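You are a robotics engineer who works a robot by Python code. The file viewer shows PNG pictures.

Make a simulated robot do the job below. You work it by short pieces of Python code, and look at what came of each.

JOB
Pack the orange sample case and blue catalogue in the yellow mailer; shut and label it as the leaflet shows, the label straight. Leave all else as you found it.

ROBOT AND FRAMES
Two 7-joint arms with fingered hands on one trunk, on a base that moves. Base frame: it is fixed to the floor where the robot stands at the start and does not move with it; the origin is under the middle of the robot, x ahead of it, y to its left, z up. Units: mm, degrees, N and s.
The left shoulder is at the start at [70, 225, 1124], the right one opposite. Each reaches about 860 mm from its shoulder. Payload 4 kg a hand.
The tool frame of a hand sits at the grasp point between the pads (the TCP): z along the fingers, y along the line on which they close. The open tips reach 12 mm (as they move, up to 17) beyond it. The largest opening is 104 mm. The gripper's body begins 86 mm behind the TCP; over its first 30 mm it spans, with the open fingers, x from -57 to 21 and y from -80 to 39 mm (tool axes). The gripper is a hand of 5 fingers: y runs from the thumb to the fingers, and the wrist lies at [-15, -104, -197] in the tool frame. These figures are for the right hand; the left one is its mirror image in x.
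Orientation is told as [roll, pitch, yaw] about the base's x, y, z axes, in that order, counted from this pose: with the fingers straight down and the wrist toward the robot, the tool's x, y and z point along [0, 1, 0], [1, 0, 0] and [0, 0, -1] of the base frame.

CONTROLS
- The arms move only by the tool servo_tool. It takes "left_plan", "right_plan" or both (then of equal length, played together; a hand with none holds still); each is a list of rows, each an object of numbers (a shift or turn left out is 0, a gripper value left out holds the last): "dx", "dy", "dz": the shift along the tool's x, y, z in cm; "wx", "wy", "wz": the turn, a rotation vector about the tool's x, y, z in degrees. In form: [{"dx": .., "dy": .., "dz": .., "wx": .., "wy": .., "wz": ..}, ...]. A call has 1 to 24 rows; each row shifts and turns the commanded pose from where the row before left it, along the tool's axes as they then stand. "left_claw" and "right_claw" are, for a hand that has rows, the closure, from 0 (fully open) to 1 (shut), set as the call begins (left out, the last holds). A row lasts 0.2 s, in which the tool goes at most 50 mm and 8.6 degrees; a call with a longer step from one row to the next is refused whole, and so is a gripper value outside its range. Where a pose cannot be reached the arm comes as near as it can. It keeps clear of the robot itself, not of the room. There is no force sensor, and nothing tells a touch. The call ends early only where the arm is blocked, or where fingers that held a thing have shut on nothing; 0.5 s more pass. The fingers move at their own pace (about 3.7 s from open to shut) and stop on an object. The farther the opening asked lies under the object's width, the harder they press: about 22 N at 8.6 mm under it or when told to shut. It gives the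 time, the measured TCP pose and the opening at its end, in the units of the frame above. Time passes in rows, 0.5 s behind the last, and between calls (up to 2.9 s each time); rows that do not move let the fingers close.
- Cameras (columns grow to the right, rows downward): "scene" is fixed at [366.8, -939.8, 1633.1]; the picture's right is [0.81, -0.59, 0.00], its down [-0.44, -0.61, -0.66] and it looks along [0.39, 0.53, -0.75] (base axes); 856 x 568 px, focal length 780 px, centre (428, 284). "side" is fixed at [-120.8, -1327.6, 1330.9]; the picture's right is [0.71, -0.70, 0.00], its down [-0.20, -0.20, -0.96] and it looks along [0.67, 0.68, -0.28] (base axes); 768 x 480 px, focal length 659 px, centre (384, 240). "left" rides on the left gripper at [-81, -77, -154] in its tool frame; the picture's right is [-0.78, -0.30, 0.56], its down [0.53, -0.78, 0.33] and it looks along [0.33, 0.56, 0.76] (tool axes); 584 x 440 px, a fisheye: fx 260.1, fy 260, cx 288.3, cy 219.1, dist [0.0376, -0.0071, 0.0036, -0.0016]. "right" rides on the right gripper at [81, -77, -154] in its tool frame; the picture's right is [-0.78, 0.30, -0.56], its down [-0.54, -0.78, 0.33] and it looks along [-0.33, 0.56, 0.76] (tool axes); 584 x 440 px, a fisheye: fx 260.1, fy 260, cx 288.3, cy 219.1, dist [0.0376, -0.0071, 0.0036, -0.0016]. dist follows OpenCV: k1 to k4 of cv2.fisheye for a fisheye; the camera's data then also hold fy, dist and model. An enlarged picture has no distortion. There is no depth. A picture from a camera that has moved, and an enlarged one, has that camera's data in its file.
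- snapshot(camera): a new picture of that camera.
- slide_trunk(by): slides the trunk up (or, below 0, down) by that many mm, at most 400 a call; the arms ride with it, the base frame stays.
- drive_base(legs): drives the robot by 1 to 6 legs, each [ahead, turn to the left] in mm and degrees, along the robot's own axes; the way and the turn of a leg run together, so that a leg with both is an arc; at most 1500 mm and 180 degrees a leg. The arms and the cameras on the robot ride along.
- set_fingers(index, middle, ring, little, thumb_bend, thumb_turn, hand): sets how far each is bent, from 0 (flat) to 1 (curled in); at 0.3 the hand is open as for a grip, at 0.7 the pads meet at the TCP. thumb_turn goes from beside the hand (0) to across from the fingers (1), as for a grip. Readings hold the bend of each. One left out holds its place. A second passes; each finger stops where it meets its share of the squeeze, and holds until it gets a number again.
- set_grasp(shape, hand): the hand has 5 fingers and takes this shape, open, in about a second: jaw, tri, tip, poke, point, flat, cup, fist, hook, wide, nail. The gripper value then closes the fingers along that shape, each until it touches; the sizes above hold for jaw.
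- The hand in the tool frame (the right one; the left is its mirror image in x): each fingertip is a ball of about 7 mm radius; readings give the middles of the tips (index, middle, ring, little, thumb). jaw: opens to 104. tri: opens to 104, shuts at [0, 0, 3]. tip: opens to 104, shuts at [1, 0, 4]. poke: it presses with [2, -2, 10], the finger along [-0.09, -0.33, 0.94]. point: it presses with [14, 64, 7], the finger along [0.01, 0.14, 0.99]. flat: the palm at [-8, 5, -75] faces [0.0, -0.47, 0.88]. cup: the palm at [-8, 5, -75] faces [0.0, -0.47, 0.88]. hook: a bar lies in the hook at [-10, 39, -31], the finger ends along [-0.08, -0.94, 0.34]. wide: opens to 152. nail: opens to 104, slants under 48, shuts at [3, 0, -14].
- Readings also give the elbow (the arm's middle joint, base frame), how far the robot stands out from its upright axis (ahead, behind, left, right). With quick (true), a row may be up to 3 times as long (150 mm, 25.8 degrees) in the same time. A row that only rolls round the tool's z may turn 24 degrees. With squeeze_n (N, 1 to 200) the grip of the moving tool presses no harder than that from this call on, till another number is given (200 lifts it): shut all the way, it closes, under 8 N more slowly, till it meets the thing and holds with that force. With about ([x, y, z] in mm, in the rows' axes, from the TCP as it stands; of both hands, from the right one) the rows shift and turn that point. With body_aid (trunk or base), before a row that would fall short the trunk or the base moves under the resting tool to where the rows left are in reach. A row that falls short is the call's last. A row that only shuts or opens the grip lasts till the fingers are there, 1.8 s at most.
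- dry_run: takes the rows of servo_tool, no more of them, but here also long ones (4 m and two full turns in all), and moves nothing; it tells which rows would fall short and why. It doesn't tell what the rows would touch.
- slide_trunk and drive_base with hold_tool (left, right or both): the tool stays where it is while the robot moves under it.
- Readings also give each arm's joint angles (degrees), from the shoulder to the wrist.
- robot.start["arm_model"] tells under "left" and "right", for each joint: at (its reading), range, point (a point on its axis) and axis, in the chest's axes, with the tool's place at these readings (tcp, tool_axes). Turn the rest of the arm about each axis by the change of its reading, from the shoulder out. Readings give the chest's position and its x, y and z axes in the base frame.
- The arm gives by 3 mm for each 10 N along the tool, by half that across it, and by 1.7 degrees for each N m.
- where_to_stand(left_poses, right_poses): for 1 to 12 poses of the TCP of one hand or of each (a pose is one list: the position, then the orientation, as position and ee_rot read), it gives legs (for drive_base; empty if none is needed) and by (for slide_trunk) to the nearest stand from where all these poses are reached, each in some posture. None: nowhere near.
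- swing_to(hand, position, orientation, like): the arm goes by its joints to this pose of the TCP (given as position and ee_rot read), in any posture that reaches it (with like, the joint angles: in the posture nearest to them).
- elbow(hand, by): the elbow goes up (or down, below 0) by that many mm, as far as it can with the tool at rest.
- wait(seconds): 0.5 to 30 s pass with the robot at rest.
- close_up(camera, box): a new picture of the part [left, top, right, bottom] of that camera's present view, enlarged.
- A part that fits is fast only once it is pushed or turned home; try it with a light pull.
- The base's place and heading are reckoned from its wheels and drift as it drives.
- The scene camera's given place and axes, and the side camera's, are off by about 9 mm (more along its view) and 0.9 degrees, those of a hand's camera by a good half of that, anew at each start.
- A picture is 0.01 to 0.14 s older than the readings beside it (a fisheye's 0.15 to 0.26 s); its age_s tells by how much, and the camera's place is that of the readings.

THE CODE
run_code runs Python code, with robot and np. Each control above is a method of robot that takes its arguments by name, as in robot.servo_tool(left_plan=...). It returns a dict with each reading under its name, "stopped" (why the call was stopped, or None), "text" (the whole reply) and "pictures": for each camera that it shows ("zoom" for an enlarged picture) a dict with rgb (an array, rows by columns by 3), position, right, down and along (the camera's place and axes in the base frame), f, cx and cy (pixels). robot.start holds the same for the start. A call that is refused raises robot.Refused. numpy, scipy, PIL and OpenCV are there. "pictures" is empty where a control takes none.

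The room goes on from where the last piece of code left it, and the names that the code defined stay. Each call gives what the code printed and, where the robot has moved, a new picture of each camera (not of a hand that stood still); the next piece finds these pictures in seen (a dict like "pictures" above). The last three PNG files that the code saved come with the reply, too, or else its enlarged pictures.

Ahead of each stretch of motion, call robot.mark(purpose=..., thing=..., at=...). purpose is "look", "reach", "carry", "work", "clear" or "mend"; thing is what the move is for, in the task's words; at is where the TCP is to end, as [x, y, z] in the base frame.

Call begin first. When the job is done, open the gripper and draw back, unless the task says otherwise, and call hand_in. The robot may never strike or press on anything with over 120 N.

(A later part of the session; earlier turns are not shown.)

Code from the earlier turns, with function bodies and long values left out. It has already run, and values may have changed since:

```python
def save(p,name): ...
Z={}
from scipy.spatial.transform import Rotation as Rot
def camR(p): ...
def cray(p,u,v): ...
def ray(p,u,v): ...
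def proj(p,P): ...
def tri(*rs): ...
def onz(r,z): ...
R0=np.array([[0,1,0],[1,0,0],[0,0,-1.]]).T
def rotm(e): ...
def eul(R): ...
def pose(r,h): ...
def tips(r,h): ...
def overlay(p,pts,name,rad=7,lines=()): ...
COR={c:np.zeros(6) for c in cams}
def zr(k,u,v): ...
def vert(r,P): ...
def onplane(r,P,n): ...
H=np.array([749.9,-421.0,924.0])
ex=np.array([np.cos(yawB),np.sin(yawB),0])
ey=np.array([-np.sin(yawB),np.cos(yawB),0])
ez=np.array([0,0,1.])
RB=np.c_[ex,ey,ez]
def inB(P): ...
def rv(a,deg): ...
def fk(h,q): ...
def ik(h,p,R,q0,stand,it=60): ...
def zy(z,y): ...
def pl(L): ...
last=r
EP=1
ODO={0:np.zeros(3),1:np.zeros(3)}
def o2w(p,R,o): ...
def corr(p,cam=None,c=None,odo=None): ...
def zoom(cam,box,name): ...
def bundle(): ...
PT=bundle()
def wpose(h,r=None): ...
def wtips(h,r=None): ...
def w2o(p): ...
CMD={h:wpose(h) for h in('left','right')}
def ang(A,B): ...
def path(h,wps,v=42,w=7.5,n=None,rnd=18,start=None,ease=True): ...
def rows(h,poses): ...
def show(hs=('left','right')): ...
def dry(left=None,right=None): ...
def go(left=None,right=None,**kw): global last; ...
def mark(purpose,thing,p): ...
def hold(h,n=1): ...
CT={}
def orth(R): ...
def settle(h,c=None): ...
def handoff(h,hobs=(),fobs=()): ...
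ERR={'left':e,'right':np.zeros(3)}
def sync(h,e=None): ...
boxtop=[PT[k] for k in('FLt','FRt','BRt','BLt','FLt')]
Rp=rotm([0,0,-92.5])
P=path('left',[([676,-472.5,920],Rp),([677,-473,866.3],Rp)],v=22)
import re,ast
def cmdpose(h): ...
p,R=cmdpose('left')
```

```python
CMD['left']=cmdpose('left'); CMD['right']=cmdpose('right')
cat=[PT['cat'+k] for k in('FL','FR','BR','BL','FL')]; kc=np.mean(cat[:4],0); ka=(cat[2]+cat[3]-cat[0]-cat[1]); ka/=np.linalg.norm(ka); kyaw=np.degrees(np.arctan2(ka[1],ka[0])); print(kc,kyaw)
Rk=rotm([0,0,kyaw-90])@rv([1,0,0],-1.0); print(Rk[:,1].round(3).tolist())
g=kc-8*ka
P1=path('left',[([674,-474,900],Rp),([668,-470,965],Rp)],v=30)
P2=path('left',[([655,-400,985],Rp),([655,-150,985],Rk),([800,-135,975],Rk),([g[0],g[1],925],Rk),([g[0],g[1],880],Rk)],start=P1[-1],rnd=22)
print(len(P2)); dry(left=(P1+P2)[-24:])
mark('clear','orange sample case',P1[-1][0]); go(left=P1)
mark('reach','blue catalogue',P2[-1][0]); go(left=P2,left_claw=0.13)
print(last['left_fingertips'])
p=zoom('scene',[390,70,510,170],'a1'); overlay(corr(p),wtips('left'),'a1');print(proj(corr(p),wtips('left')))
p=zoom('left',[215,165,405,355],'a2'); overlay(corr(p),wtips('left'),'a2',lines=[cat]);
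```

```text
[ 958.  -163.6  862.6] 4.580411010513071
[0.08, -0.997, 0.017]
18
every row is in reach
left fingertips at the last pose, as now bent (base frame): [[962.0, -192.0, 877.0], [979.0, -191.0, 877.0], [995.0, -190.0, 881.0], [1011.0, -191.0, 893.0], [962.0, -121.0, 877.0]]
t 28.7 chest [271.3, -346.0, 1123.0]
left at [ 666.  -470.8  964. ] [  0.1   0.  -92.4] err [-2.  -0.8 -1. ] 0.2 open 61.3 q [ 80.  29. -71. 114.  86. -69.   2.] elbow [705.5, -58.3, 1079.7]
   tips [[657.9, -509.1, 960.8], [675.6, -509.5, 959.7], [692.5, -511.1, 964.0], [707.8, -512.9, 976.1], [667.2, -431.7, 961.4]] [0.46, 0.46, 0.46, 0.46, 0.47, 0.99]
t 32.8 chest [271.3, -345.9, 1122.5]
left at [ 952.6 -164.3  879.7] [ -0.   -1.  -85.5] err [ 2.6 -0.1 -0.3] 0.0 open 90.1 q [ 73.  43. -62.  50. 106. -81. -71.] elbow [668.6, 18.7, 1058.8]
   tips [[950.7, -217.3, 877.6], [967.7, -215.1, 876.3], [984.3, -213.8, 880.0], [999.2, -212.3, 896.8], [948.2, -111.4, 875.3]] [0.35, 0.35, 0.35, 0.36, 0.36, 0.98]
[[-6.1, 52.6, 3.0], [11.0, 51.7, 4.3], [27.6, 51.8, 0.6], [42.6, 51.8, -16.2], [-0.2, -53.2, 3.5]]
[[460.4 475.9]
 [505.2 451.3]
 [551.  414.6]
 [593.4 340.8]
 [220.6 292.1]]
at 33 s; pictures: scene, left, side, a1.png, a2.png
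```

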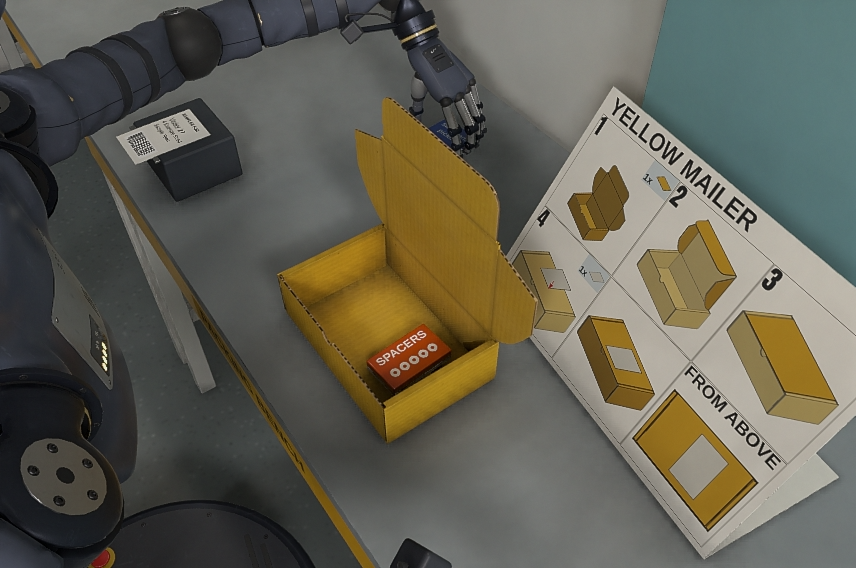

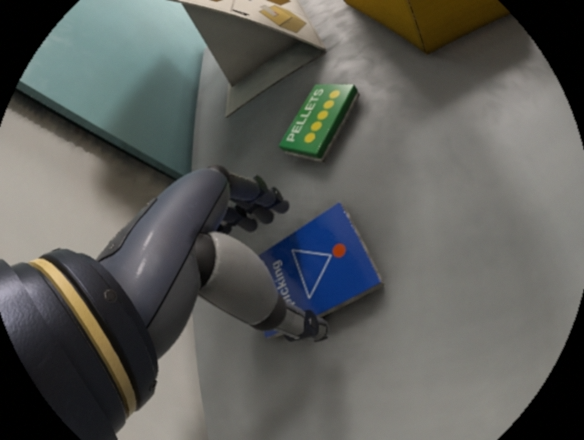

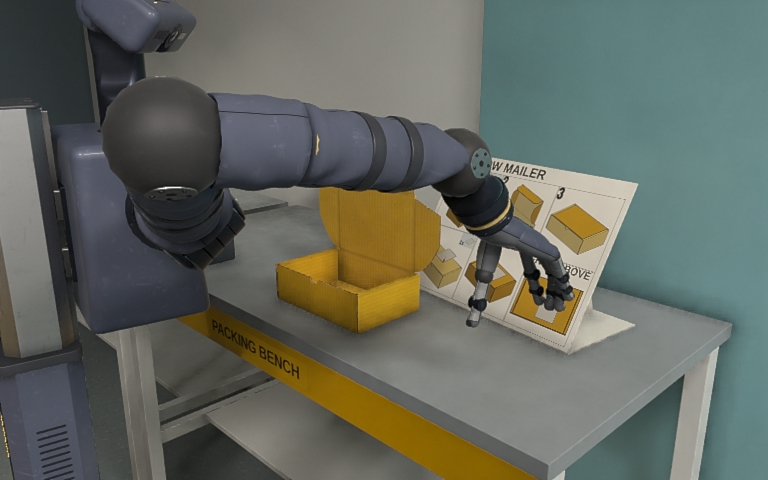

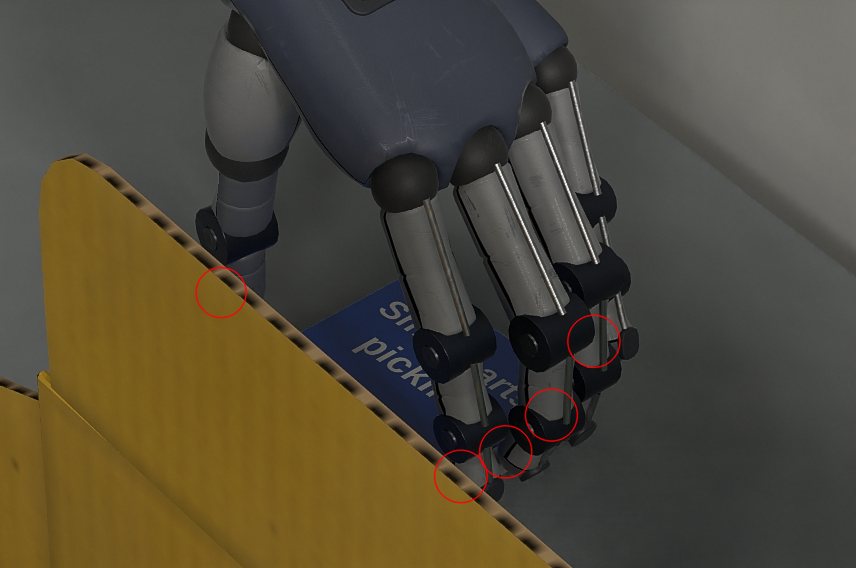

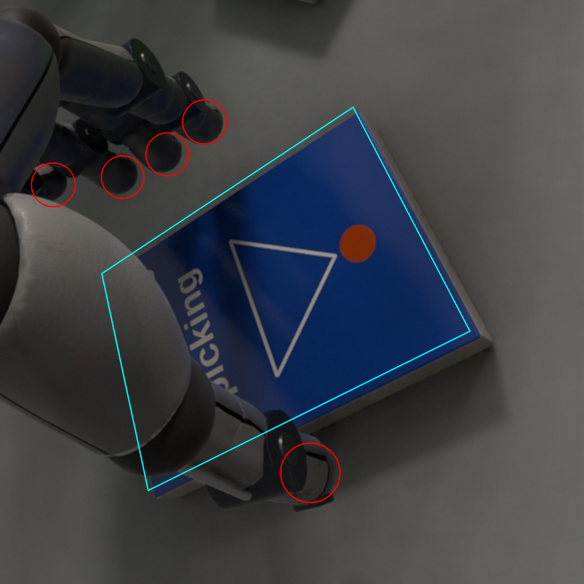

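```python
def hcam(k,T=None):
    p=Z[k]; h=p['cam']; P,R=T or (CMD[h][0]+ERR[h],CMD[h][1])
    Rc=R@orth(CT[h][1]); c=COR[h]; q=dict(p); q['position']=P+R@CT[h][0]+Rc@c[:3]
    q['right'],q['down'],q['along']=(Rc@Rot.from_rotvec(np.radians(c[3:])).as_matrix()).T; return q
def ctips(h): return CMD[h][0]+ERR[h]+np.array(last[h+'_fingertips'])@CMD[h][1].T
def locate(h,hobs=(),fobs=()):
    ERR[h]=np.zeros(3); A=np.eye(3)*2e-2;b=np.zeros(3);L=[]
    for P,k,u,v in hobs:
        o,d=ray(hcam(k),u,v); L.append((np.eye(3)-np.outer(d,d),P-o))
    T=ctips(h)
    for i,k,u,v in fobs:
        o,d=zr(k,u,v); L.append((np.eye(3)-np.outer(d,d),o-T[i]))
    for M,w in L: A+=M;b+=M@w
    e=np.linalg.solve(A,b); ERR[h]=e; print('true-cmd',e,'res',[round(float(np.linalg.norm(M@(w-e))),1) for M,w in L]); return e
hob=[(PT['catFR'],'a2',357,112),(PT['catFL'],'a2',478,336),(PT['catBL'],'a2',155,498)]
locate('left',hob); locate('left',hob,[(0,'a1',474,477),(1,'a1',520,455),(3,'a1',609,338)])
print(ctips('left'))
zoom('scene',[260,200,520,450],'a3');
```

```text
true-cmd [ 4.2 -3.   0.8] res [0.4, 0.5, 0.6]
true-cmd [ 4.7 -3.3  0.4] res [0.8, 0.6, 0.4, 0.0, 0.8, 1.1]
[[ 952.8 -220.5  878.3]
 [ 969.8 -218.3  877. ]
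 [ 986.3 -217.   880.7]
 [1001.3 -215.5  897.5]
 [ 950.3 -114.6  875.9]]
at 33 s; pictures: a3.png
```

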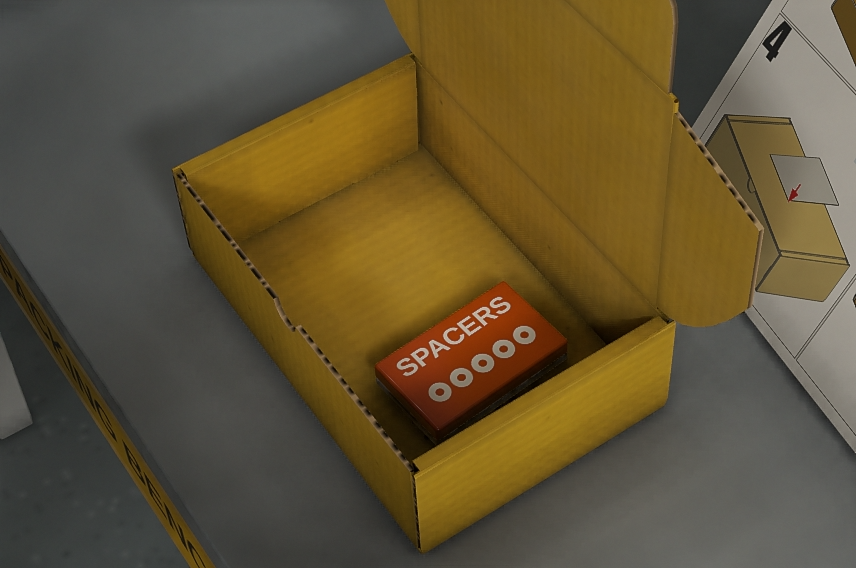

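```python
E=ERR['left']
P=path('left',[(np.array([g[0],g[1]-1,872])-E,Rk),(np.array([g[0],g[1]-1,862.2])-E,Rk)],v=8,rnd=3)
mark('reach','blue catalogue',P[-1][0]); go(left=P)
go(left=hold('left'),left_claw=1.0,squeeze_n=14)
print(last['left_fingertips'])
P=path('left',[(np.array([g[0]-5,g[1],905])-E,Rk)],v=18)
mark('carry','blue catalogue',P[-1][0]); go(left=P)
print([onz(zr('a3',*q),924.2) for q in [(173,168),(414,471),(675,322),(411,54)]],[onz(zr('a3',*q),870.5) for q in [(375,365),(436,429),(567,341),(504,281)]])
p=zoom('left',[215,165,405,355],'a2'); p=zoom('scene',[390,60,510,160],'a1')
```

```text
t 34.0 chest [271.1, -345.8, 1122.5]
left at [ 946.  -162.9  860.5] [  0.1  -1.  -85.4] err [ 0.7 -1.1 -1.3] 0.1 open 90.1 q [ 70.  44. -62.  53. 106. -79. -72.] elbow [664.3, 22.8, 1052.9]
   tips [[944.2, -215.9, 858.4], [961.2, -213.6, 857.1], [977.7, -212.3, 860.9], [992.6, -210.8, 877.7], [941.6, -110.0, 856.1]] [0.35, 0.35, 0.35, 0.36, 0.36, 0.98]
t 35.5 chest [271.0, -345.8, 1122.5]
left at [ 946.  -162.7  860.9] [  0.1  -0.9 -85.4] err [ 0.7 -0.9 -0.9] 0.2 open 68.4 q [ 71.  44. -62.  53. 106. -79. -72.] elbow [663.1, 28.7, 1049.9]
   tips [[943.2, -204.5, 856.9], [960.9, -203.7, 858.0], [976.4, -201.1, 860.9], [992.0, -198.5, 873.0], [941.2, -119.4, 857.5]] [0.44, 0.44, 0.44, 0.48, 0.44, 0.99]
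[[-6.2, 41.3, 4.6], [11.5, 42.0, 3.6], [27.2, 40.7, 0.7], [42.9, 39.6, -11.4], [-1.3, -43.6, 2.7]]
t 36.7 chest [271.3, -345.8, 1122.5]
left at [ 939.4 -162.4  904.2] [  0.   -1.1 -85.4] err [-1.  -1.5 -0.4] 0.1 open 68.6 q [ 73.  46. -61.  57. 106. -82. -67.] elbow [658.0, 36.3, 1062.9]
   tips [[936.5, -204.2, 900.4], [954.2, -203.4, 901.4], [969.7, -200.8, 904.3], [984.1, -196.6, 916.7], [934.7, -121.0, 900.4]] [0.44, 0.44, 0.44, 0.48, 0.44, 0.99]
[array([ 598.7, -313.4,  924.2]), array([ 594.9, -549.4,  924.2]), array([ 748.9, -555.3,  924.2]), array([ 751.3, -317.5,  924.2])] [array([ 632.6, -453.2,  870.5]), array([ 635.5, -505.6,  870.5]), array([ 723.5, -501.3,  870.5]), array([ 720.7, -448.3,  870.5])]
at 37 s; pictures: scene, left, side, a2.png, a1.png
```

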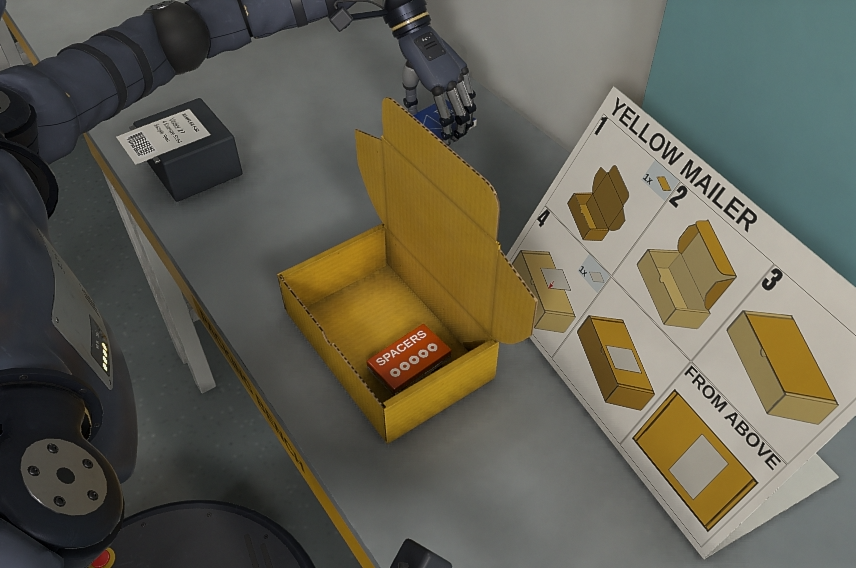

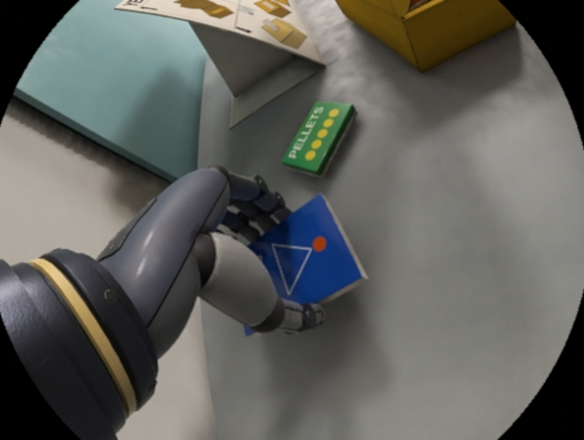

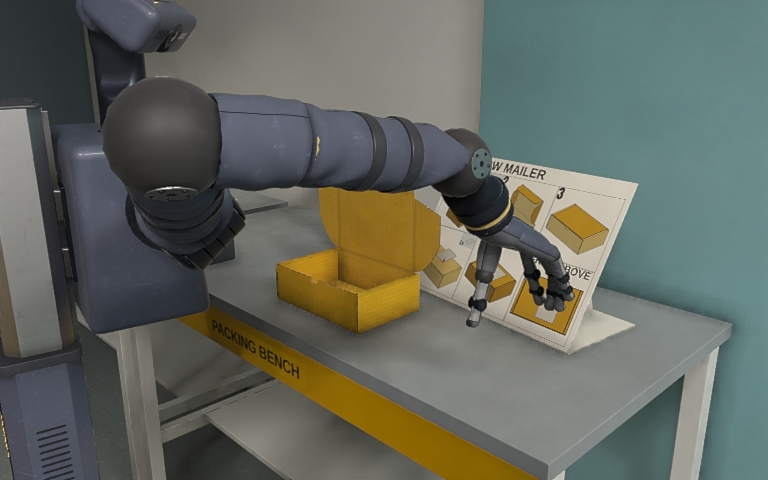

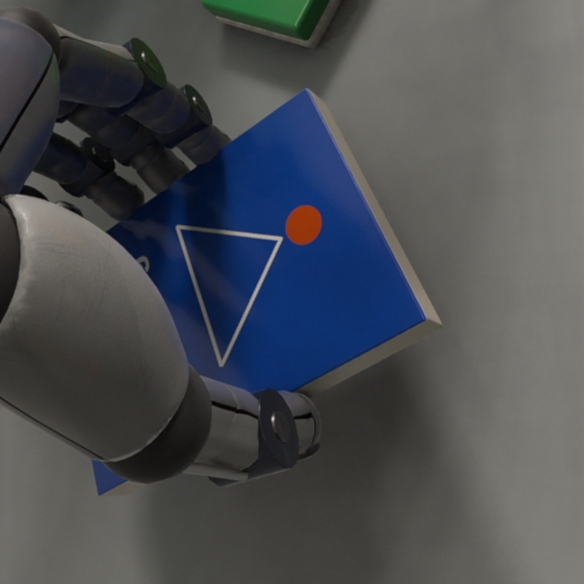

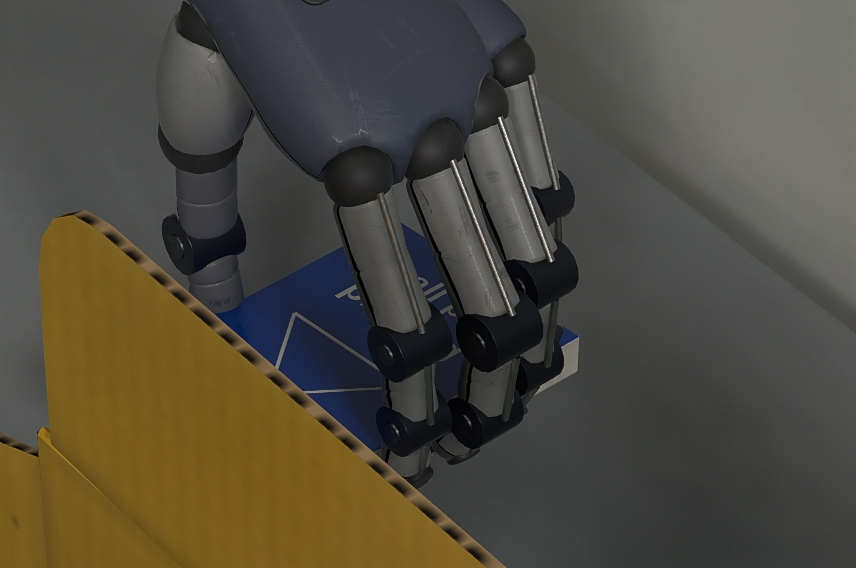

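```python
Rp=rotm([0,0,-91.2])@rv([1,0,0],-1.0)
P=path('left',[([860,-145,965],Rk),([650,-145,975],Rk),([655,-330,975],Rp),([670,-388,960],Rp),([672,-389,942],Rp)],rnd=22)
dry(left=P); mark('carry','blue catalogue',P[-1][0]); go(left=P)
B1=dict(FL=np.array([598.7,-313.0,924.2]),FR=np.array([594.7,-550.2,924.2]),BR=np.array([748.9,-554.5,924.2]),BL=np.array([752.3,-316.7,924.2]))
boxtop=[B1[k] for k in('FL','FR','BR','BL','FL')]; ERR['left']=np.zeros(3)
p=zoom('scene',[260,150,520,420],'a1'); overlay(corr(p),ctips('left'),'a1',lines=[boxtop]); print(proj(corr(p),ctips('left')))
p=zoom('left',[200,100,480,380],'a2'); overlay(hcam('a2'),ctips('left'),'a2',lines=[boxtop]);
```

```text
every row is in reach
left fingertips at the last pose, as now bent (base frame): [[681.0, -421.0, 939.0], [698.0, -422.0, 939.0], [715.0, -422.0, 942.0], [730.0, -419.0, 955.0], [688.0, -338.0, 939.0]]
t 40.3 chest [271.3, -345.9, 1122.8]
left at [ 672.5 -390.1  942.3] [ -0.2  -0.8 -91.4] err [ 0.5 -1.1  0.3] 0.3 open 67.5 q [ 73.  44. -68. 122.  88. -67.  -5.] elbow [668.1, 23.4, 1060.2]
   tips [[665.3, -431.3, 938.3], [683.0, -432.4, 939.2], [698.5, -432.1, 941.9], [713.4, -428.8, 954.5], [673.0, -347.7, 939.4]] [0.44, 0.43, 0.44, 0.48, 0.45, 0.99]
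[[396.8 316. ]
 [424.1 301.5]
 [446.3 285.4]
 [463.9 254.9]
 [327.2 221.4]]
at 40 s; pictures: scene, left, side, a1.png, a2.png
```

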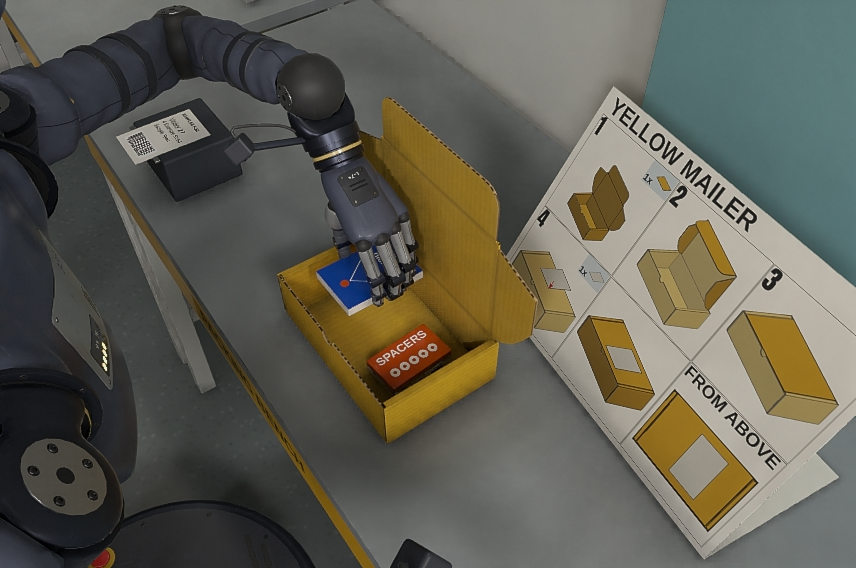

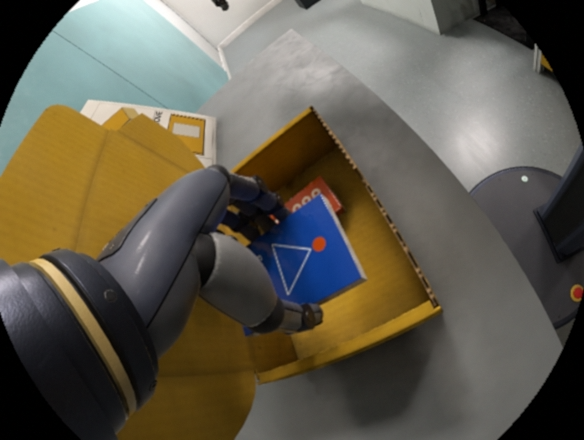

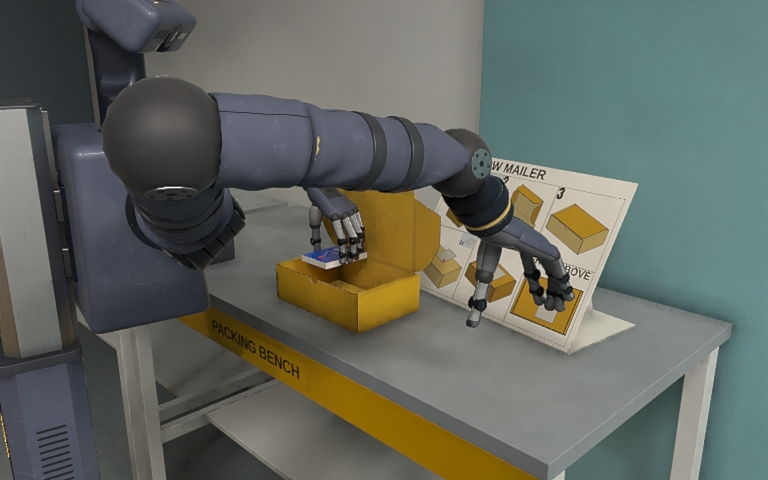

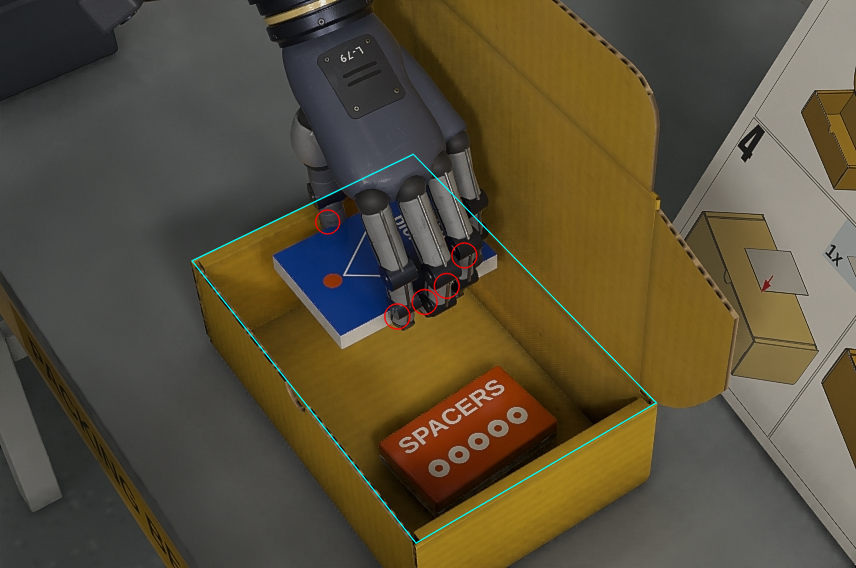

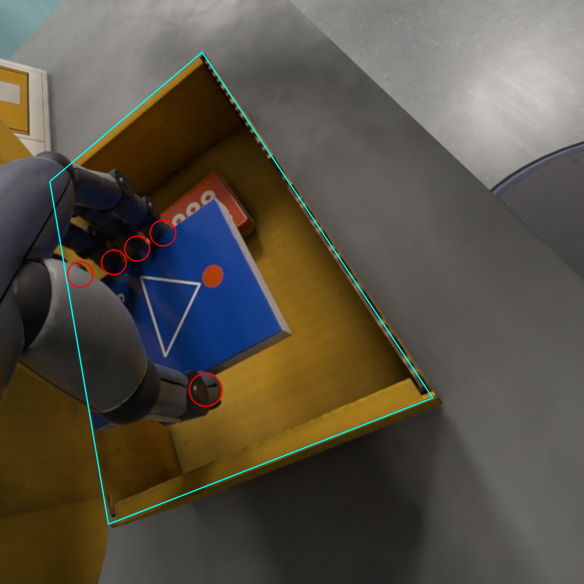

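```python
E=locate('left',[(B1['FL'],'a2',441,402),(B1['FR'],'a2',204,52),(B1['BL'],'a2',111,527)],[(4,'a1',333,221),(0,'a1',402,316)])
P=path('left',[(np.array([675,-389.5,925])-E,Rp),(np.array([675,-389.5,865.5])-E,Rp)],v=20)
mark('carry','blue catalogue',P[-1][0]); go(left=P)
mark('clear','blue catalogue',P[-1][0]); go(left=hold('left'),left_claw=0.24)
p=zoom('scene',[260,170,520,440],'a1')
p=zoom('left',[200,120,440,400],'a2')
```

```text
true-cmd [ 1.8 -2.   0.2] res [0.4, 0.7, 0.5, 0.9, 0.4]
t 41.9 chest [271.3, -345.9, 1122.8]
left at [ 674.2 -388.9  865.8] [ -0.1  -0.9 -91.4] err [ 1.  -1.4  0.5] 0.2 open 67.5 q [ 64.  46. -72. 121.  80. -60.  -9.] elbow [652.4, 32.9, 1026.0]
   tips [[667.0, -430.1, 861.9], [684.7, -431.2, 862.8], [701.1, -431.5, 865.6], [715.1, -427.6, 878.1], [674.7, -346.5, 862.8]] [0.44, 0.44, 0.44, 0.48, 0.45, 0.99]
t 43.0 chest [271.2, -345.9, 1122.8]
left at [ 674.1 -389.1  865.9] [ -0.1  -0.9 -91.4] err [ 0.9 -1.6  0.6] 0.2 open 79.3 q [ 64.  45. -72. 121.  80. -60.  -9.] elbow [652.4, 32.9, 1026.0]
   tips [[667.1, -434.4, 862.3], [684.0, -436.6, 862.1], [700.8, -435.9, 866.1], [715.5, -434.1, 879.9], [675.2, -340.3, 862.0]] [0.4, 0.39, 0.4, 0.43, 0.39, 0.99]
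at 43 s; pictures: scene, left, side, a1.png, a2.png
```

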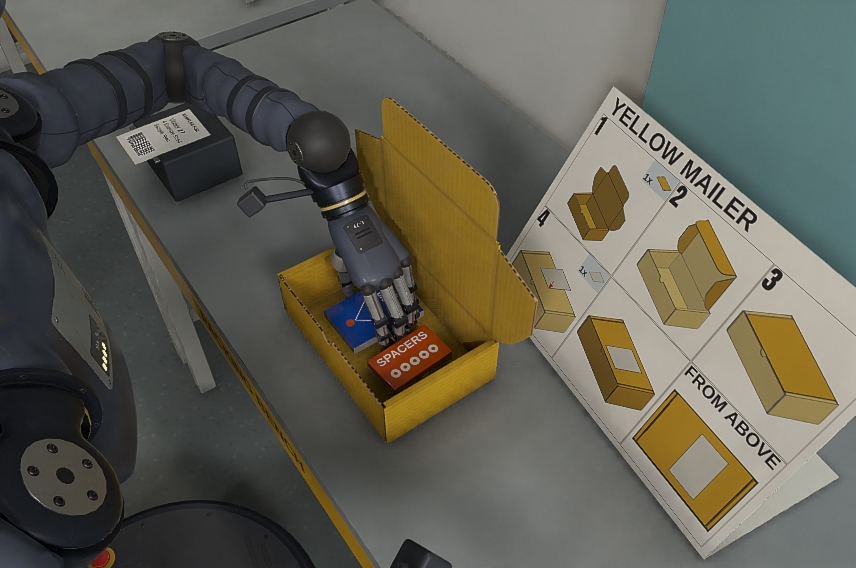

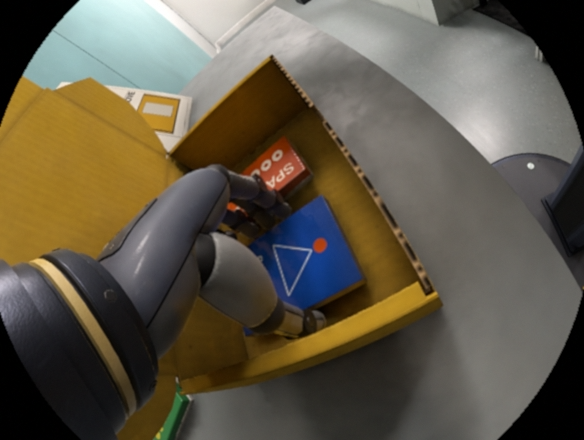

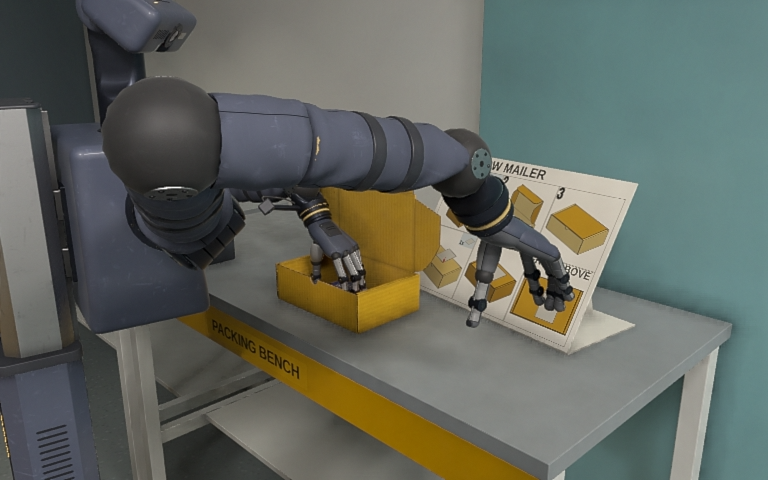

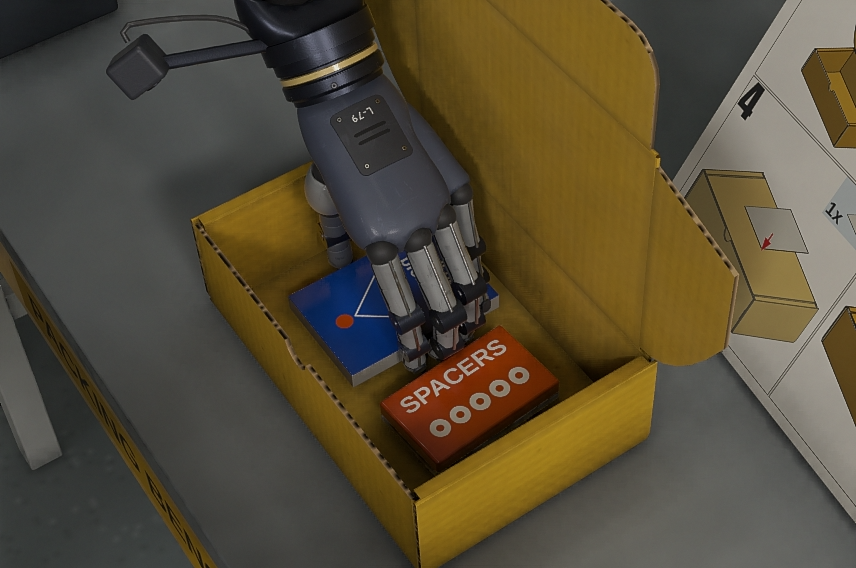

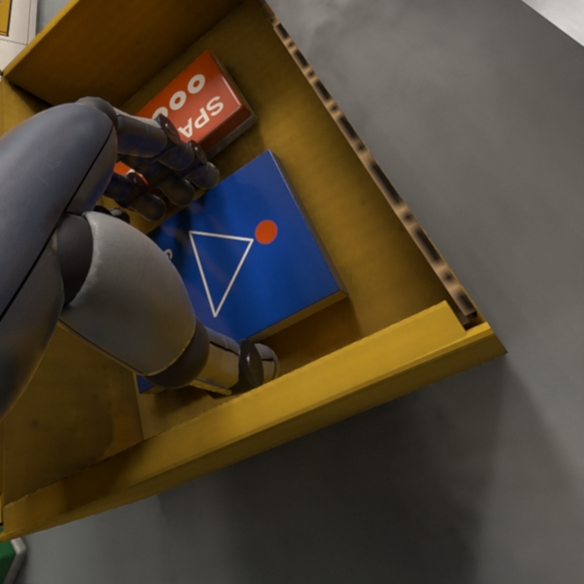

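```python
def setbox(c,yaw):
    global H,ex,ey,RB
    H=np.array(c,float); RB=rv([0,0,1],yaw); ex,ey=RB[:,0],RB[:,1]
setbox([750.8,-435.6,923.5],-0.9)
def Bw(x,y,z): return H+RB@np.array([x,y,z],float)
sd=lambda a:np.sin(np.radians(a)); cd=lambda a:np.cos(np.radians(a))
SG={'left':1,'right':-1}
def flapax(h,phi):
    s=SG[h]; return s*ey*cd(phi)-ex*sd(phi), ex*cd(phi)+s*ey*sd(phi)
def flappinch(h,phi,d=35,s=104,tau=40,back=0):
    e,n=flapax(h,phi); R=zy(-e*cd(tau)-ez*sd(tau),n)
    return Bw(0,SG[h]*107,s)+d*e-back*R[:,2],R
Rdown=RB@R0
RA=zy(RB@[-0.35,0.77,-0.54],RB@[cd(33),0,-sd(33)])
def labR(t): return zy([cd(t),0,-sd(t)],[sd(t),0,cd(t)])
plans={'left':[flappinch('left',0,back=60),flappinch('left',0),flappinch('left',31),flappinch('left',62),(Bw(-165,20,25),rotm([0,-25,-35])),(np.array([500,-150,980]),labR(45)),(np.array([510,25,926]),labR(0)),(np.array([553,25,926]),labR(0)),(np.array([570,-200,1000]),labR(5)),(np.array([626,-455,953]),labR(15)),(np.array([570,-455,953]),labR(15))],
'right':[(Bw(-20,70,250),Rdown),(Bw(-20,70,200),Rdown),(Bw(-80,70,148),Rdown),flappinch('right',0,back=60),flappinch('right',0),flappinch('right',31),flappinch('right',62),(Bw(55,-70,80),RA),(Bw(-40,-70,5),RA),(Bw(-40,-20,15),rotm([0,0,45]))]}
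def simulate(h,wps,stand,q=None,verbose=True):
    q=np.array(last[h+'_joint angles'] if q is None else q,float); p,R,_,_=fk(h,q); Q=rv([0,0,1],stand[2]); cur=(Q@p+[stand[0],stand[1],stand[3]],orth(Q@R))
    for wp in wps:
        em=0
        for p,R in path(h,[wp],start=cur,ease=False,v=60,w=12):
            q,e,P=ik(h,p,R,q,stand,25); em=max(em,e)
        cur=wp
        if verbose: print('  ',h,np.round(wp[0]),'e',round(em),q.round(),'elb',P[3].round(),'wr',P[5].round())
    return q
for stand in [(256,-354,-12,1123),(133,-341,0,1123)]:
    print(stand)
    for h in plans: simulate(h,plans[h],stand)
```

```text
(256, -354, -12, 1123)
   left [ 754. -248. 1066.] e 0 [ 64.  86. -50. 133.  83. -44.  81.] elb [ 478.  165. 1118.] wr [ 652.  -85. 1181.]
   left [ 753. -294. 1028.] e 0 [ 61.  77. -54. 135.  64. -46.  94.] elb [ 520.  145. 1090.] wr [ 651. -131. 1143.]
   left [ 735. -298. 1028.] e 57 [ 64.  60. -57. 143.  34. -93. 136.] elb [ 593.   87. 1055.] wr [ 604. -210. 1143.]
   left [ 722. -312. 1028.] e 83 [  97.   33.  -90.  143.   48. -114.  171.] elb [ 684.  -48. 1158.] wr [ 538. -322. 1146.]
   left [ 586. -413.  948.] e 115 [ 130.    5. -126.  143.   30.  -87.  145.] elb [ 628. -192. 1327.] wr [ 500. -351. 1093.]
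   left [ 500 -150  980] e 303 [169.  14.  -3. 143. 163. -94. 171.] elb [ 427.  -87. 1443.] wr [ 177. -102. 1259.]
   left [510  25 926] e 444 [ 109.  118.  146.   74.  163. -114.  141.] elb [ 282.  161. 1047.] wr [191. 201. 753.]
   left [553  25 926] e 497 [  99.  106.  146.   75.  163. -114.  136.] elb [ 340.  179. 1090.] wr [209. 256. 819.]
   left [ 570 -200 1000] e 433 [105. 146. 146. 143. 163. -76. 141.] elb [ 147.   79. 1035.] wr [ 265. -177.  904.]
   left [ 626 -455  953] e 319 [133. 146. 146. 126. 163. -39. 141.] elb [219.  63. 920.] wr [ 359. -186.  798.]
   left [ 570 -455  953] e 305 [127. 146. 142. 125. 163. -48. 136.] elb [196.  67. 943.] wr [ 305. -186.  801.]
   right [ 732. -365. 1174.] e 181 [-50. 146.  90. 100.  93. -83.  79.] elb [ 457. -798. 1305.] wr [ 623. -552. 1397.]
   right [ 732. -365. 1124.] e 177 [-57. 146.  90. 105.  86. -83.  84.] elb [ 475. -802. 1280.] wr [ 631. -541. 1345.]
   right [ 672. -364. 1072.] e 164 [-59. 146.  90. 119.  83. -84.  97.] elb [ 481. -803. 1271.] wr [ 583. -511. 1294.]
   right [ 748. -624. 1066.] e 58 [-65. 114.  69. 106. 128. -35.  31.] elb [ 355. -904. 1181.] wr [ 641. -783. 1182.]
   right [ 749. -578. 1028.] e 0 [-65. 119.  62. 111. 120. -23.  39.] elb [ 379. -896. 1189.] wr [ 642. -737. 1143.]
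   right [ 731. -572. 1028.] e 0 [-64. 118.  65. 134.  42. -45. 134.] elb [ 372. -898. 1191.] wr [ 557. -654. 1143.]
   right [ 718. -559. 1028.] e 8 [-65. 140.  71. 140.  42. -91. 171.] elb [ 473. -834. 1229.] wr [ 527. -539. 1147.]
   right [ 805. -506. 1004.] e 21 [-65. 146.  58.  83. 148. -46.  43.] elb [ 497. -809. 1233.] wr [ 773. -683. 1166.]
   right [ 710. -505.  928.] e 0 [-63. 140.  46. 107. 142. -28.  45.] elb [ 469. -836. 1229.] wr [ 682. -665. 1082.]
   right [ 710. -455.  938.] e 19 [-65. 146.  65. 116.  83. -37.  33.] elb [ 497. -808. 1235.] wr [ 648. -553. 1143.]
(133, -341, 0, 1123)
   left [ 754. -248. 1066.] e 0 [ 75.  46. -58.  97.  81. -53.  63.] elb [ 438.  110. 1070.] wr [ 652.  -85. 1181.]
   left [ 753. -294. 1028.] e 0 [ 72.  41. -62.  98.  72. -49.  70.] elb [ 452.   90. 1052.] wr [ 651. -131. 1143.]
   left [ 735. -298. 1028.] e 0 [ 71.  37. -64. 116.  33. -76. 120.] elb [ 467.   66. 1043.] wr [ 564. -212. 1143.]
   left [ 722. -312. 1028.] e 0 [  75.   18.  -71.  112.   18. -113.  144.] elb [ 513.  -31. 1046.] wr [ 531. -326. 1143.]
   left [ 586. -413.  948.] e 0 [ 86.  25. -95. 130.  22. -71.  83.] elb [ 509.    6. 1099.] wr [ 449. -299. 1083.]
   left [ 500 -150  980] e 229 [  80.   79. -122.  143.  -35.  -96.   93.] elb [ 282.  204. 1097.] wr [381. -61. 969.]
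   left [510  25 926] e 132 [  61.   80. -135.  120.  -97. -110.  141.] elb [ 256.  207. 1077.] wr [313.  40. 822.]
   left [553  25 926] e 0 [  66.   77. -134.  116.  -91. -107.  143.] elb [ 277.  203. 1074.] wr [356.  40. 822.]
   left [ 570 -200 1000] e 0 [  66.   45. -120.  137.  -77. -110.   96.] elb [ 424.  103. 1012.] wr [ 364. -185.  913.]
   left [ 626 -455  953] e 0 [  60.   -1. -105.  100.  -54. -109.   90.] elb [ 484. -143.  952.] wr [ 408. -440.  903.]
   left [ 570 -455  953] e 0 [  54.   -3. -107.  106.  -61. -114.   82.] elb [ 467. -152.  928.] wr [ 352. -440.  903.]
   right [ 732. -365. 1174.] e 142 [-60. 146.  90.  83.  84. -87.  65.] elb [ 449. -734. 1267.] wr [ 637. -513. 1377.]
   right [ 732. -365. 1124.] e 128 [-65. 146.  90.  88.  79. -85.  69.] elb [ 461. -734. 1244.] wr [ 640. -494. 1327.]
   right [ 672. -364. 1072.] e 103 [-65. 146.  87. 104.  77. -85.  81.] elb [ 461. -734. 1242.] wr [ 583. -450. 1280.]
   right [ 748. -624. 1066.] e 0 [-65. 113.  66.  87. 136. -40.  19.] elb [ 340. -861. 1178.] wr [ 641. -783. 1182.]
   right [ 749. -578. 1028.] e 0 [-65. 117.  60.  93. 136. -29.  21.] elb [ 356. -852. 1184.] wr [ 642. -737. 1143.]
   right [ 731. -572. 1028.] e 0 [-59. 113.  57. 118.  49. -38. 125.] elb [ 332. -863. 1189.] wr [ 557. -654. 1143.]
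   right [ 718. -559. 1028.] e 0 [-61. 129.  61. 126.  40. -79. 165.] elb [ 401. -812. 1220.] wr [ 527. -539. 1143.]
   right [ 805. -506. 1004.] e 41 [-65. 146.  47.  57. 163. -57.  29.] elb [ 464. -738. 1230.] wr [ 767. -692. 1183.]
   right [ 710. -505.  928.] e 3 [-62. 138.  36.  87. 162. -36.  26.] elb [ 433. -778. 1230.] wr [ 682. -665. 1082.]
   right [ 710. -455.  938.] e 0 [-57. 146.  45.  99. 111. -27.   7.] elb [ 447. -739. 1265.] wr [ 647. -540. 1136.]
at 43 s; pictures: none, as the robot has not moved
```

```python
p,R=CMD['left']
P=path('left',[(p+[0,0,50],R),(p+[-12,0,135],R)],v=32)
mark('clear','blue catalogue',P[-1][0]); go(left=P)
mark('reach','yellow mailer',[545,-290,1000])
last=robot.drive_base(legs=[[-125,11]]); print(last['text'])
EP=2; ODO[2]=ODO[1].copy()
for h in CMD: CMD[h]=cmdpose(h); ERR[h]=np.zeros(3)
show()
p=zoom('scene',[120,130,400,330],'N1'); overlay(corr(p),ctips('left'),'N1',lines=[boxtop]); print(proj(corr(p),ctips('left')))
p=zoom('side',[400,240,560,340],'N2'); overlay(corr(p),ctips('right'),'N2',lines=[boxtop]); print(proj(corr(p),ctips('right')))
```

```text
t 45.0 chest [271.3, -345.9, 1122.7]
left at [ 661.6 -386.4 1000. ] [ -0.1  -0.9 -91.4] err [ 0.4  1.1 -0.3] 0.2 open 78.7 q [ 80.  44. -64. 123.  95. -72.  -1.] elbow [676.3, 20.2, 1088.0]
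   tips [[654.6, -431.7, 996.4], [671.5, -433.9, 996.2], [687.5, -433.4, 999.8], [703.9, -435.3, 1014.7], [662.3, -338.1, 996.1]] [0.4, 0.39, 0.39, 0.4, 0.4, 0.99]
t: 46.8
left_position: [550.2, -285.9, 1000.7]
left_ee_rot: [-0.1, -0.9, -80.5]
left_opening: 78.7
left_shape: jaw
left_bend: [0.4, 0.39, 0.39, 0.4, 0.4, 0.99]
left_fingertips: [[-5.9, 45.4, 4.3], [11.1, 47.2, 4.5], [27.0, 46.4, 0.9], [43.4, 48.1, -14.0], [-0.4, -48.3, 3.1]]
left_joint angles: [79.6, 44.1, -63.4, 123.0, 95.2, -72.3, -1.3]
left_elbow: [470.8, 104.7, 1088.1]
right_position: [520.1, -813.9, 1016.1]
right_ee_rot: [0.1, 0.1, -1.1]
right_opening: 103.6
right_shape: jaw
right_bend: [0.3, 0.3, 0.3, 0.3, 0.3, 0.97]
right_fingertips: [[6.0, 58.2, 3.0], [-12.0, 59.3, 3.7], [-27.5, 58.5, 0.1], [-43.4, 56.8, -19.0], [1.0, -59.9, 1.7]]
right_joint angles: [39.9, 123.3, -42.6, 121.3, 106.8, -42.6, 9.9]
right_elbow: [107.0, -839.0, 1266.3]
trunk travel left (down, up): [-619.0, 321.0]
robot x, y, heading: [142.6, -333.0, -0.9]
stands out: [469.0, 270.0, 516.0, 579.0]
chest position: [145.8, -330.5, 1122.9]
chest axes: [[0.9998, -0.0194, -0.001], [0.0194, 0.9998, 0.0002], [0.001, -0.0002, 1.0]]
left at [ 534.7 -295.  1000.7] [ -0.1  -0.9 -80.7] err [2.4 0.5 0.1] 0.1 open 78.7 q [ 80.  44. -63. 123.  95. -72.  -1.] elbow [470.8, 104.7, 1088.1]
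   tips [[536.2, -340.8, 997.1], [553.3, -339.9, 996.9], [568.8, -336.4, 1000.5], [585.3, -335.2, 1015.4], [526.4, -247.5, 996.8]] [0.4, 0.39, 0.39, 0.4, 0.4, 0.99]
right at [ 503.  -822.9 1016.1] [ 0.1  0.1 -1.3] err [ 1.3 -1.3  0.3] 0.1 open 103.6 q [ 40. 123. -43. 121. 107. -43.  10.] elbow [107.0, -839.0, 1266.3]
   tips [[561.3, -818.2, 1013.0], [562.0, -836.2, 1012.3], [560.9, -851.7, 1015.8], [558.9, -867.6, 1034.9], [443.1, -820.6, 1014.5]] [0.3, 0.3, 0.3, 0.3, 0.3, 0.97]
[[339.5 399.4]
 [377.7 379. ]
 [407.3 350.4]
 [436.4 304.2]
 [213.4 276.1]]
[[342.2 238.1]
 [395.1 255.8]
 [438.6 258.8]
 [485.4 209.6]
 [ 69.1 351.2]]
at 47 s; pictures: scene, right, left, side, N1.png, N2.png
```

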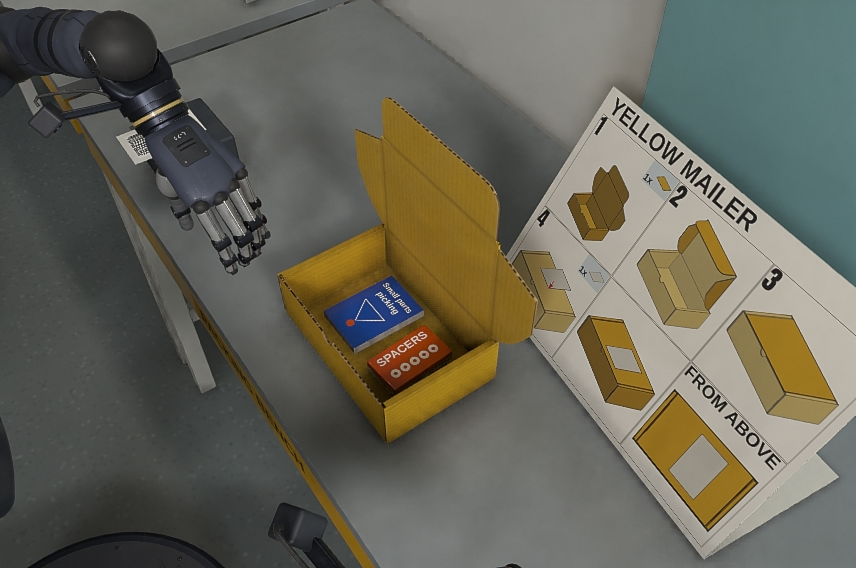

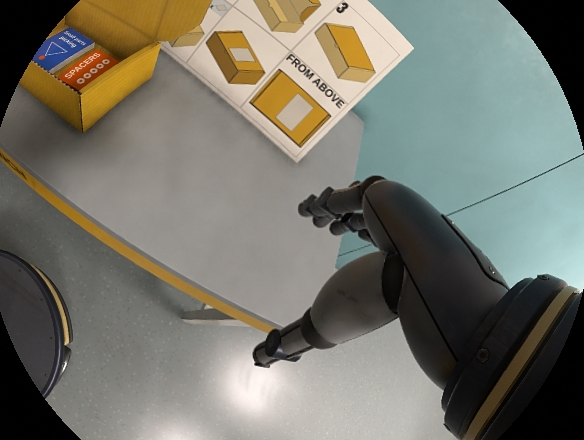

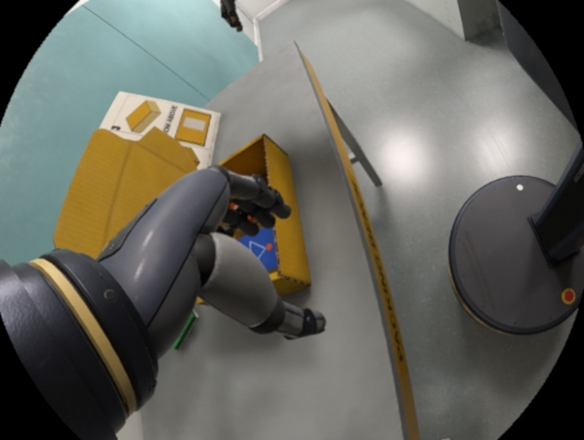

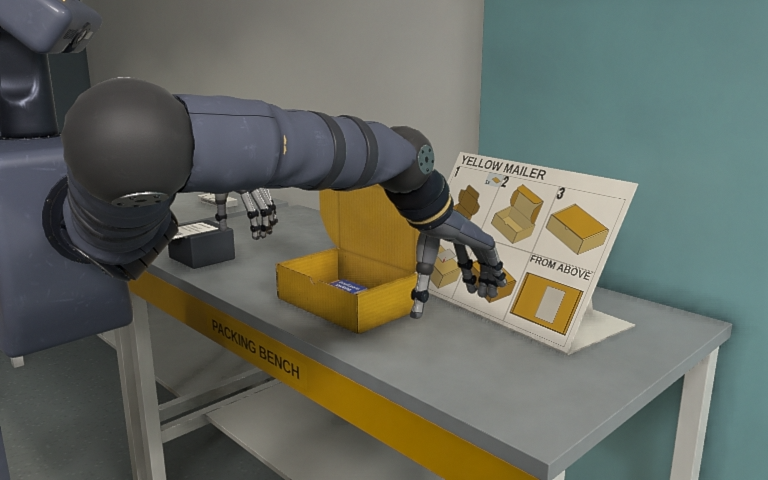

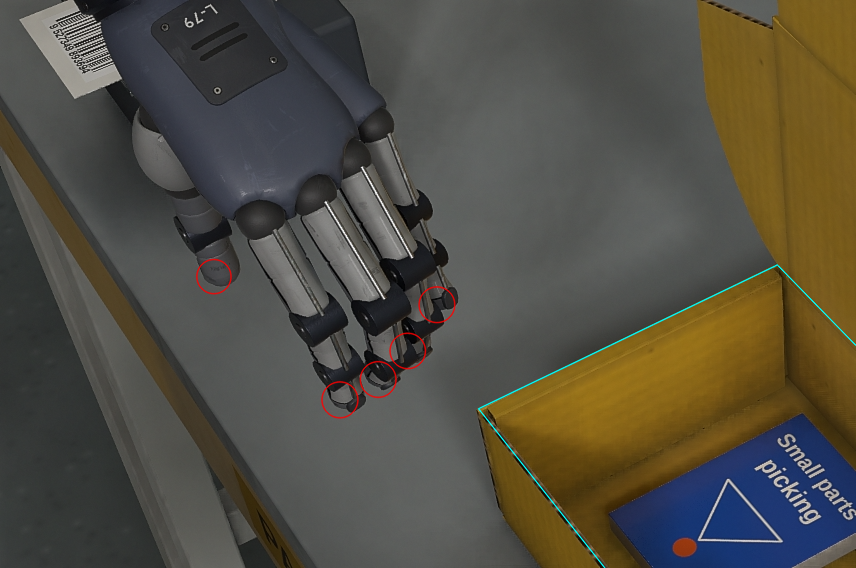

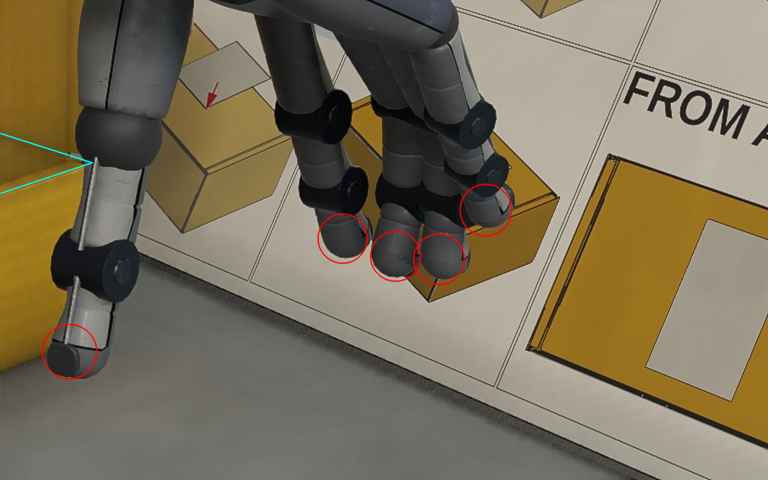

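```python
stand=(129,-340,-1.2,1123)
pre=flappinch('left',0,back=55)
PL=path('left',[(np.array([640,-235,1050]),pre[1]),pre,flappinch('left',0)],rnd=14)
print(len(PL))
endL=flappinch('left',62); endL2=(endL[0]-22*ey,endL[1])
dry(left=PL[1::2]+[flappinch('left',a) for a in (0,15,30,40,50,56,62)]+[endL2])
PR=path('right',[(Bw(-90,-110,275),Rdown),(Bw(-18,66,262),Rdown),(Bw(-18,66,205),Rdown)])
print(len(PR))
dry(right=PR[1::2]+[(Bw(-80,66,148),Rdown),(Bw(-60,-60,220),Rdown),flappinch('right',0,back=60),flappinch('right',0),flappinch('right',30),flappinch('right',45),flappinch('right',62)])
for q0 in ([100,50,-100,90,90,-60,10],[110,40,-100,90,90,-60,10],[80,40,-60,90,120,-70,0]):
    q,e,P=ik('right',Bw(-18,66,262),Rdown,q0,stand,100); print(q.round(),round(e),P[3].round())
simulate('right',plans['right'],stand,q=ik('right',Bw(-18,66,262),Rdown,[100,50,-100,90,90,-60,10],stand,100)[0]);
```

```text
19
every row is in reach
left fingertips at the last pose, as now bent (base frame): [[765.0, -287.0, 1029.0], [756.0, -280.0, 1016.0], [745.0, -274.0, 1006.0], [726.0, -263.0, 1003.0], [716.0, -367.0, 1025.0]]
17
every row is in reach
right fingertips at the last pose, as now bent (base frame): [[766.0, -598.0, 1030.0], [757.0, -604.0, 1017.0], [745.0, -610.0, 1006.0], [723.0, -619.0, 1007.0], [708.0, -496.0, 1026.0]]
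[123.  14. -94.  73.  88. -84.  59.] 0 [ 465. -633. 1301.]
[126.  14. -98.  73.  91. -82.  59.] 0 [ 458. -632. 1312.]
[118.  14. -85.  73.  81. -90.  58.] 0 [ 479. -633. 1276.]
   right [ 732. -365. 1174.] e 0 [123.  14. -94.  75.  88. -84.  60.] elb [ 467. -634. 1297.] wr [ 627. -379. 1371.]
   right [ 732. -365. 1124.] e 0 [119.  16. -97.  81.  84. -80.  66.] elb [ 474. -646. 1279.] wr [ 627. -379. 1321.]
   right [ 672. -364. 1072.] e 0 [119.  21. -99. 100.  80. -80.  80.] elb [ 469. -672. 1272.] wr [ 567. -378. 1269.]
   right [ 748. -624. 1066.] e 0 [ 93.  65. -85.  85. 122. -47.  27.] elb [ 344. -861. 1135.] wr [ 641. -783. 1181.]
   right [ 749. -578. 1028.] e 0 [ 91.  63. -88.  90. 117. -38.  32.] elb [ 355. -855. 1127.] wr [ 642. -737. 1143.]
   right [ 731. -572. 1028.] e 0 [100.  68. -98. 116.  51. -44. 116.] elb [ 331. -866. 1145.] wr [ 557. -654. 1143.]
   right [ 718. -559. 1028.] e 0 [ 98.  53. -96. 124.  35. -86. 153.] elb [ 401. -822. 1152.] wr [ 527. -539. 1143.]
   right [ 805. -506. 1004.] e 0 [ 91.  34. -84.  52. 119. -71.  44.] elb [ 476. -739. 1129.] wr [ 777. -667. 1157.]
   right [ 710. -505.  928.] e 0 [ 84.  51. -88.  85. 114. -56.  54.] elb [ 410. -815. 1099.] wr [ 682. -665. 1082.]
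   right [ 710. -455.  938.] e 0 [ 92.  42. -91.  97.  85. -54.  11.] elb [ 448. -778. 1133.] wr [ 647. -539. 1136.]
at 47 s; pictures: scene, side
```

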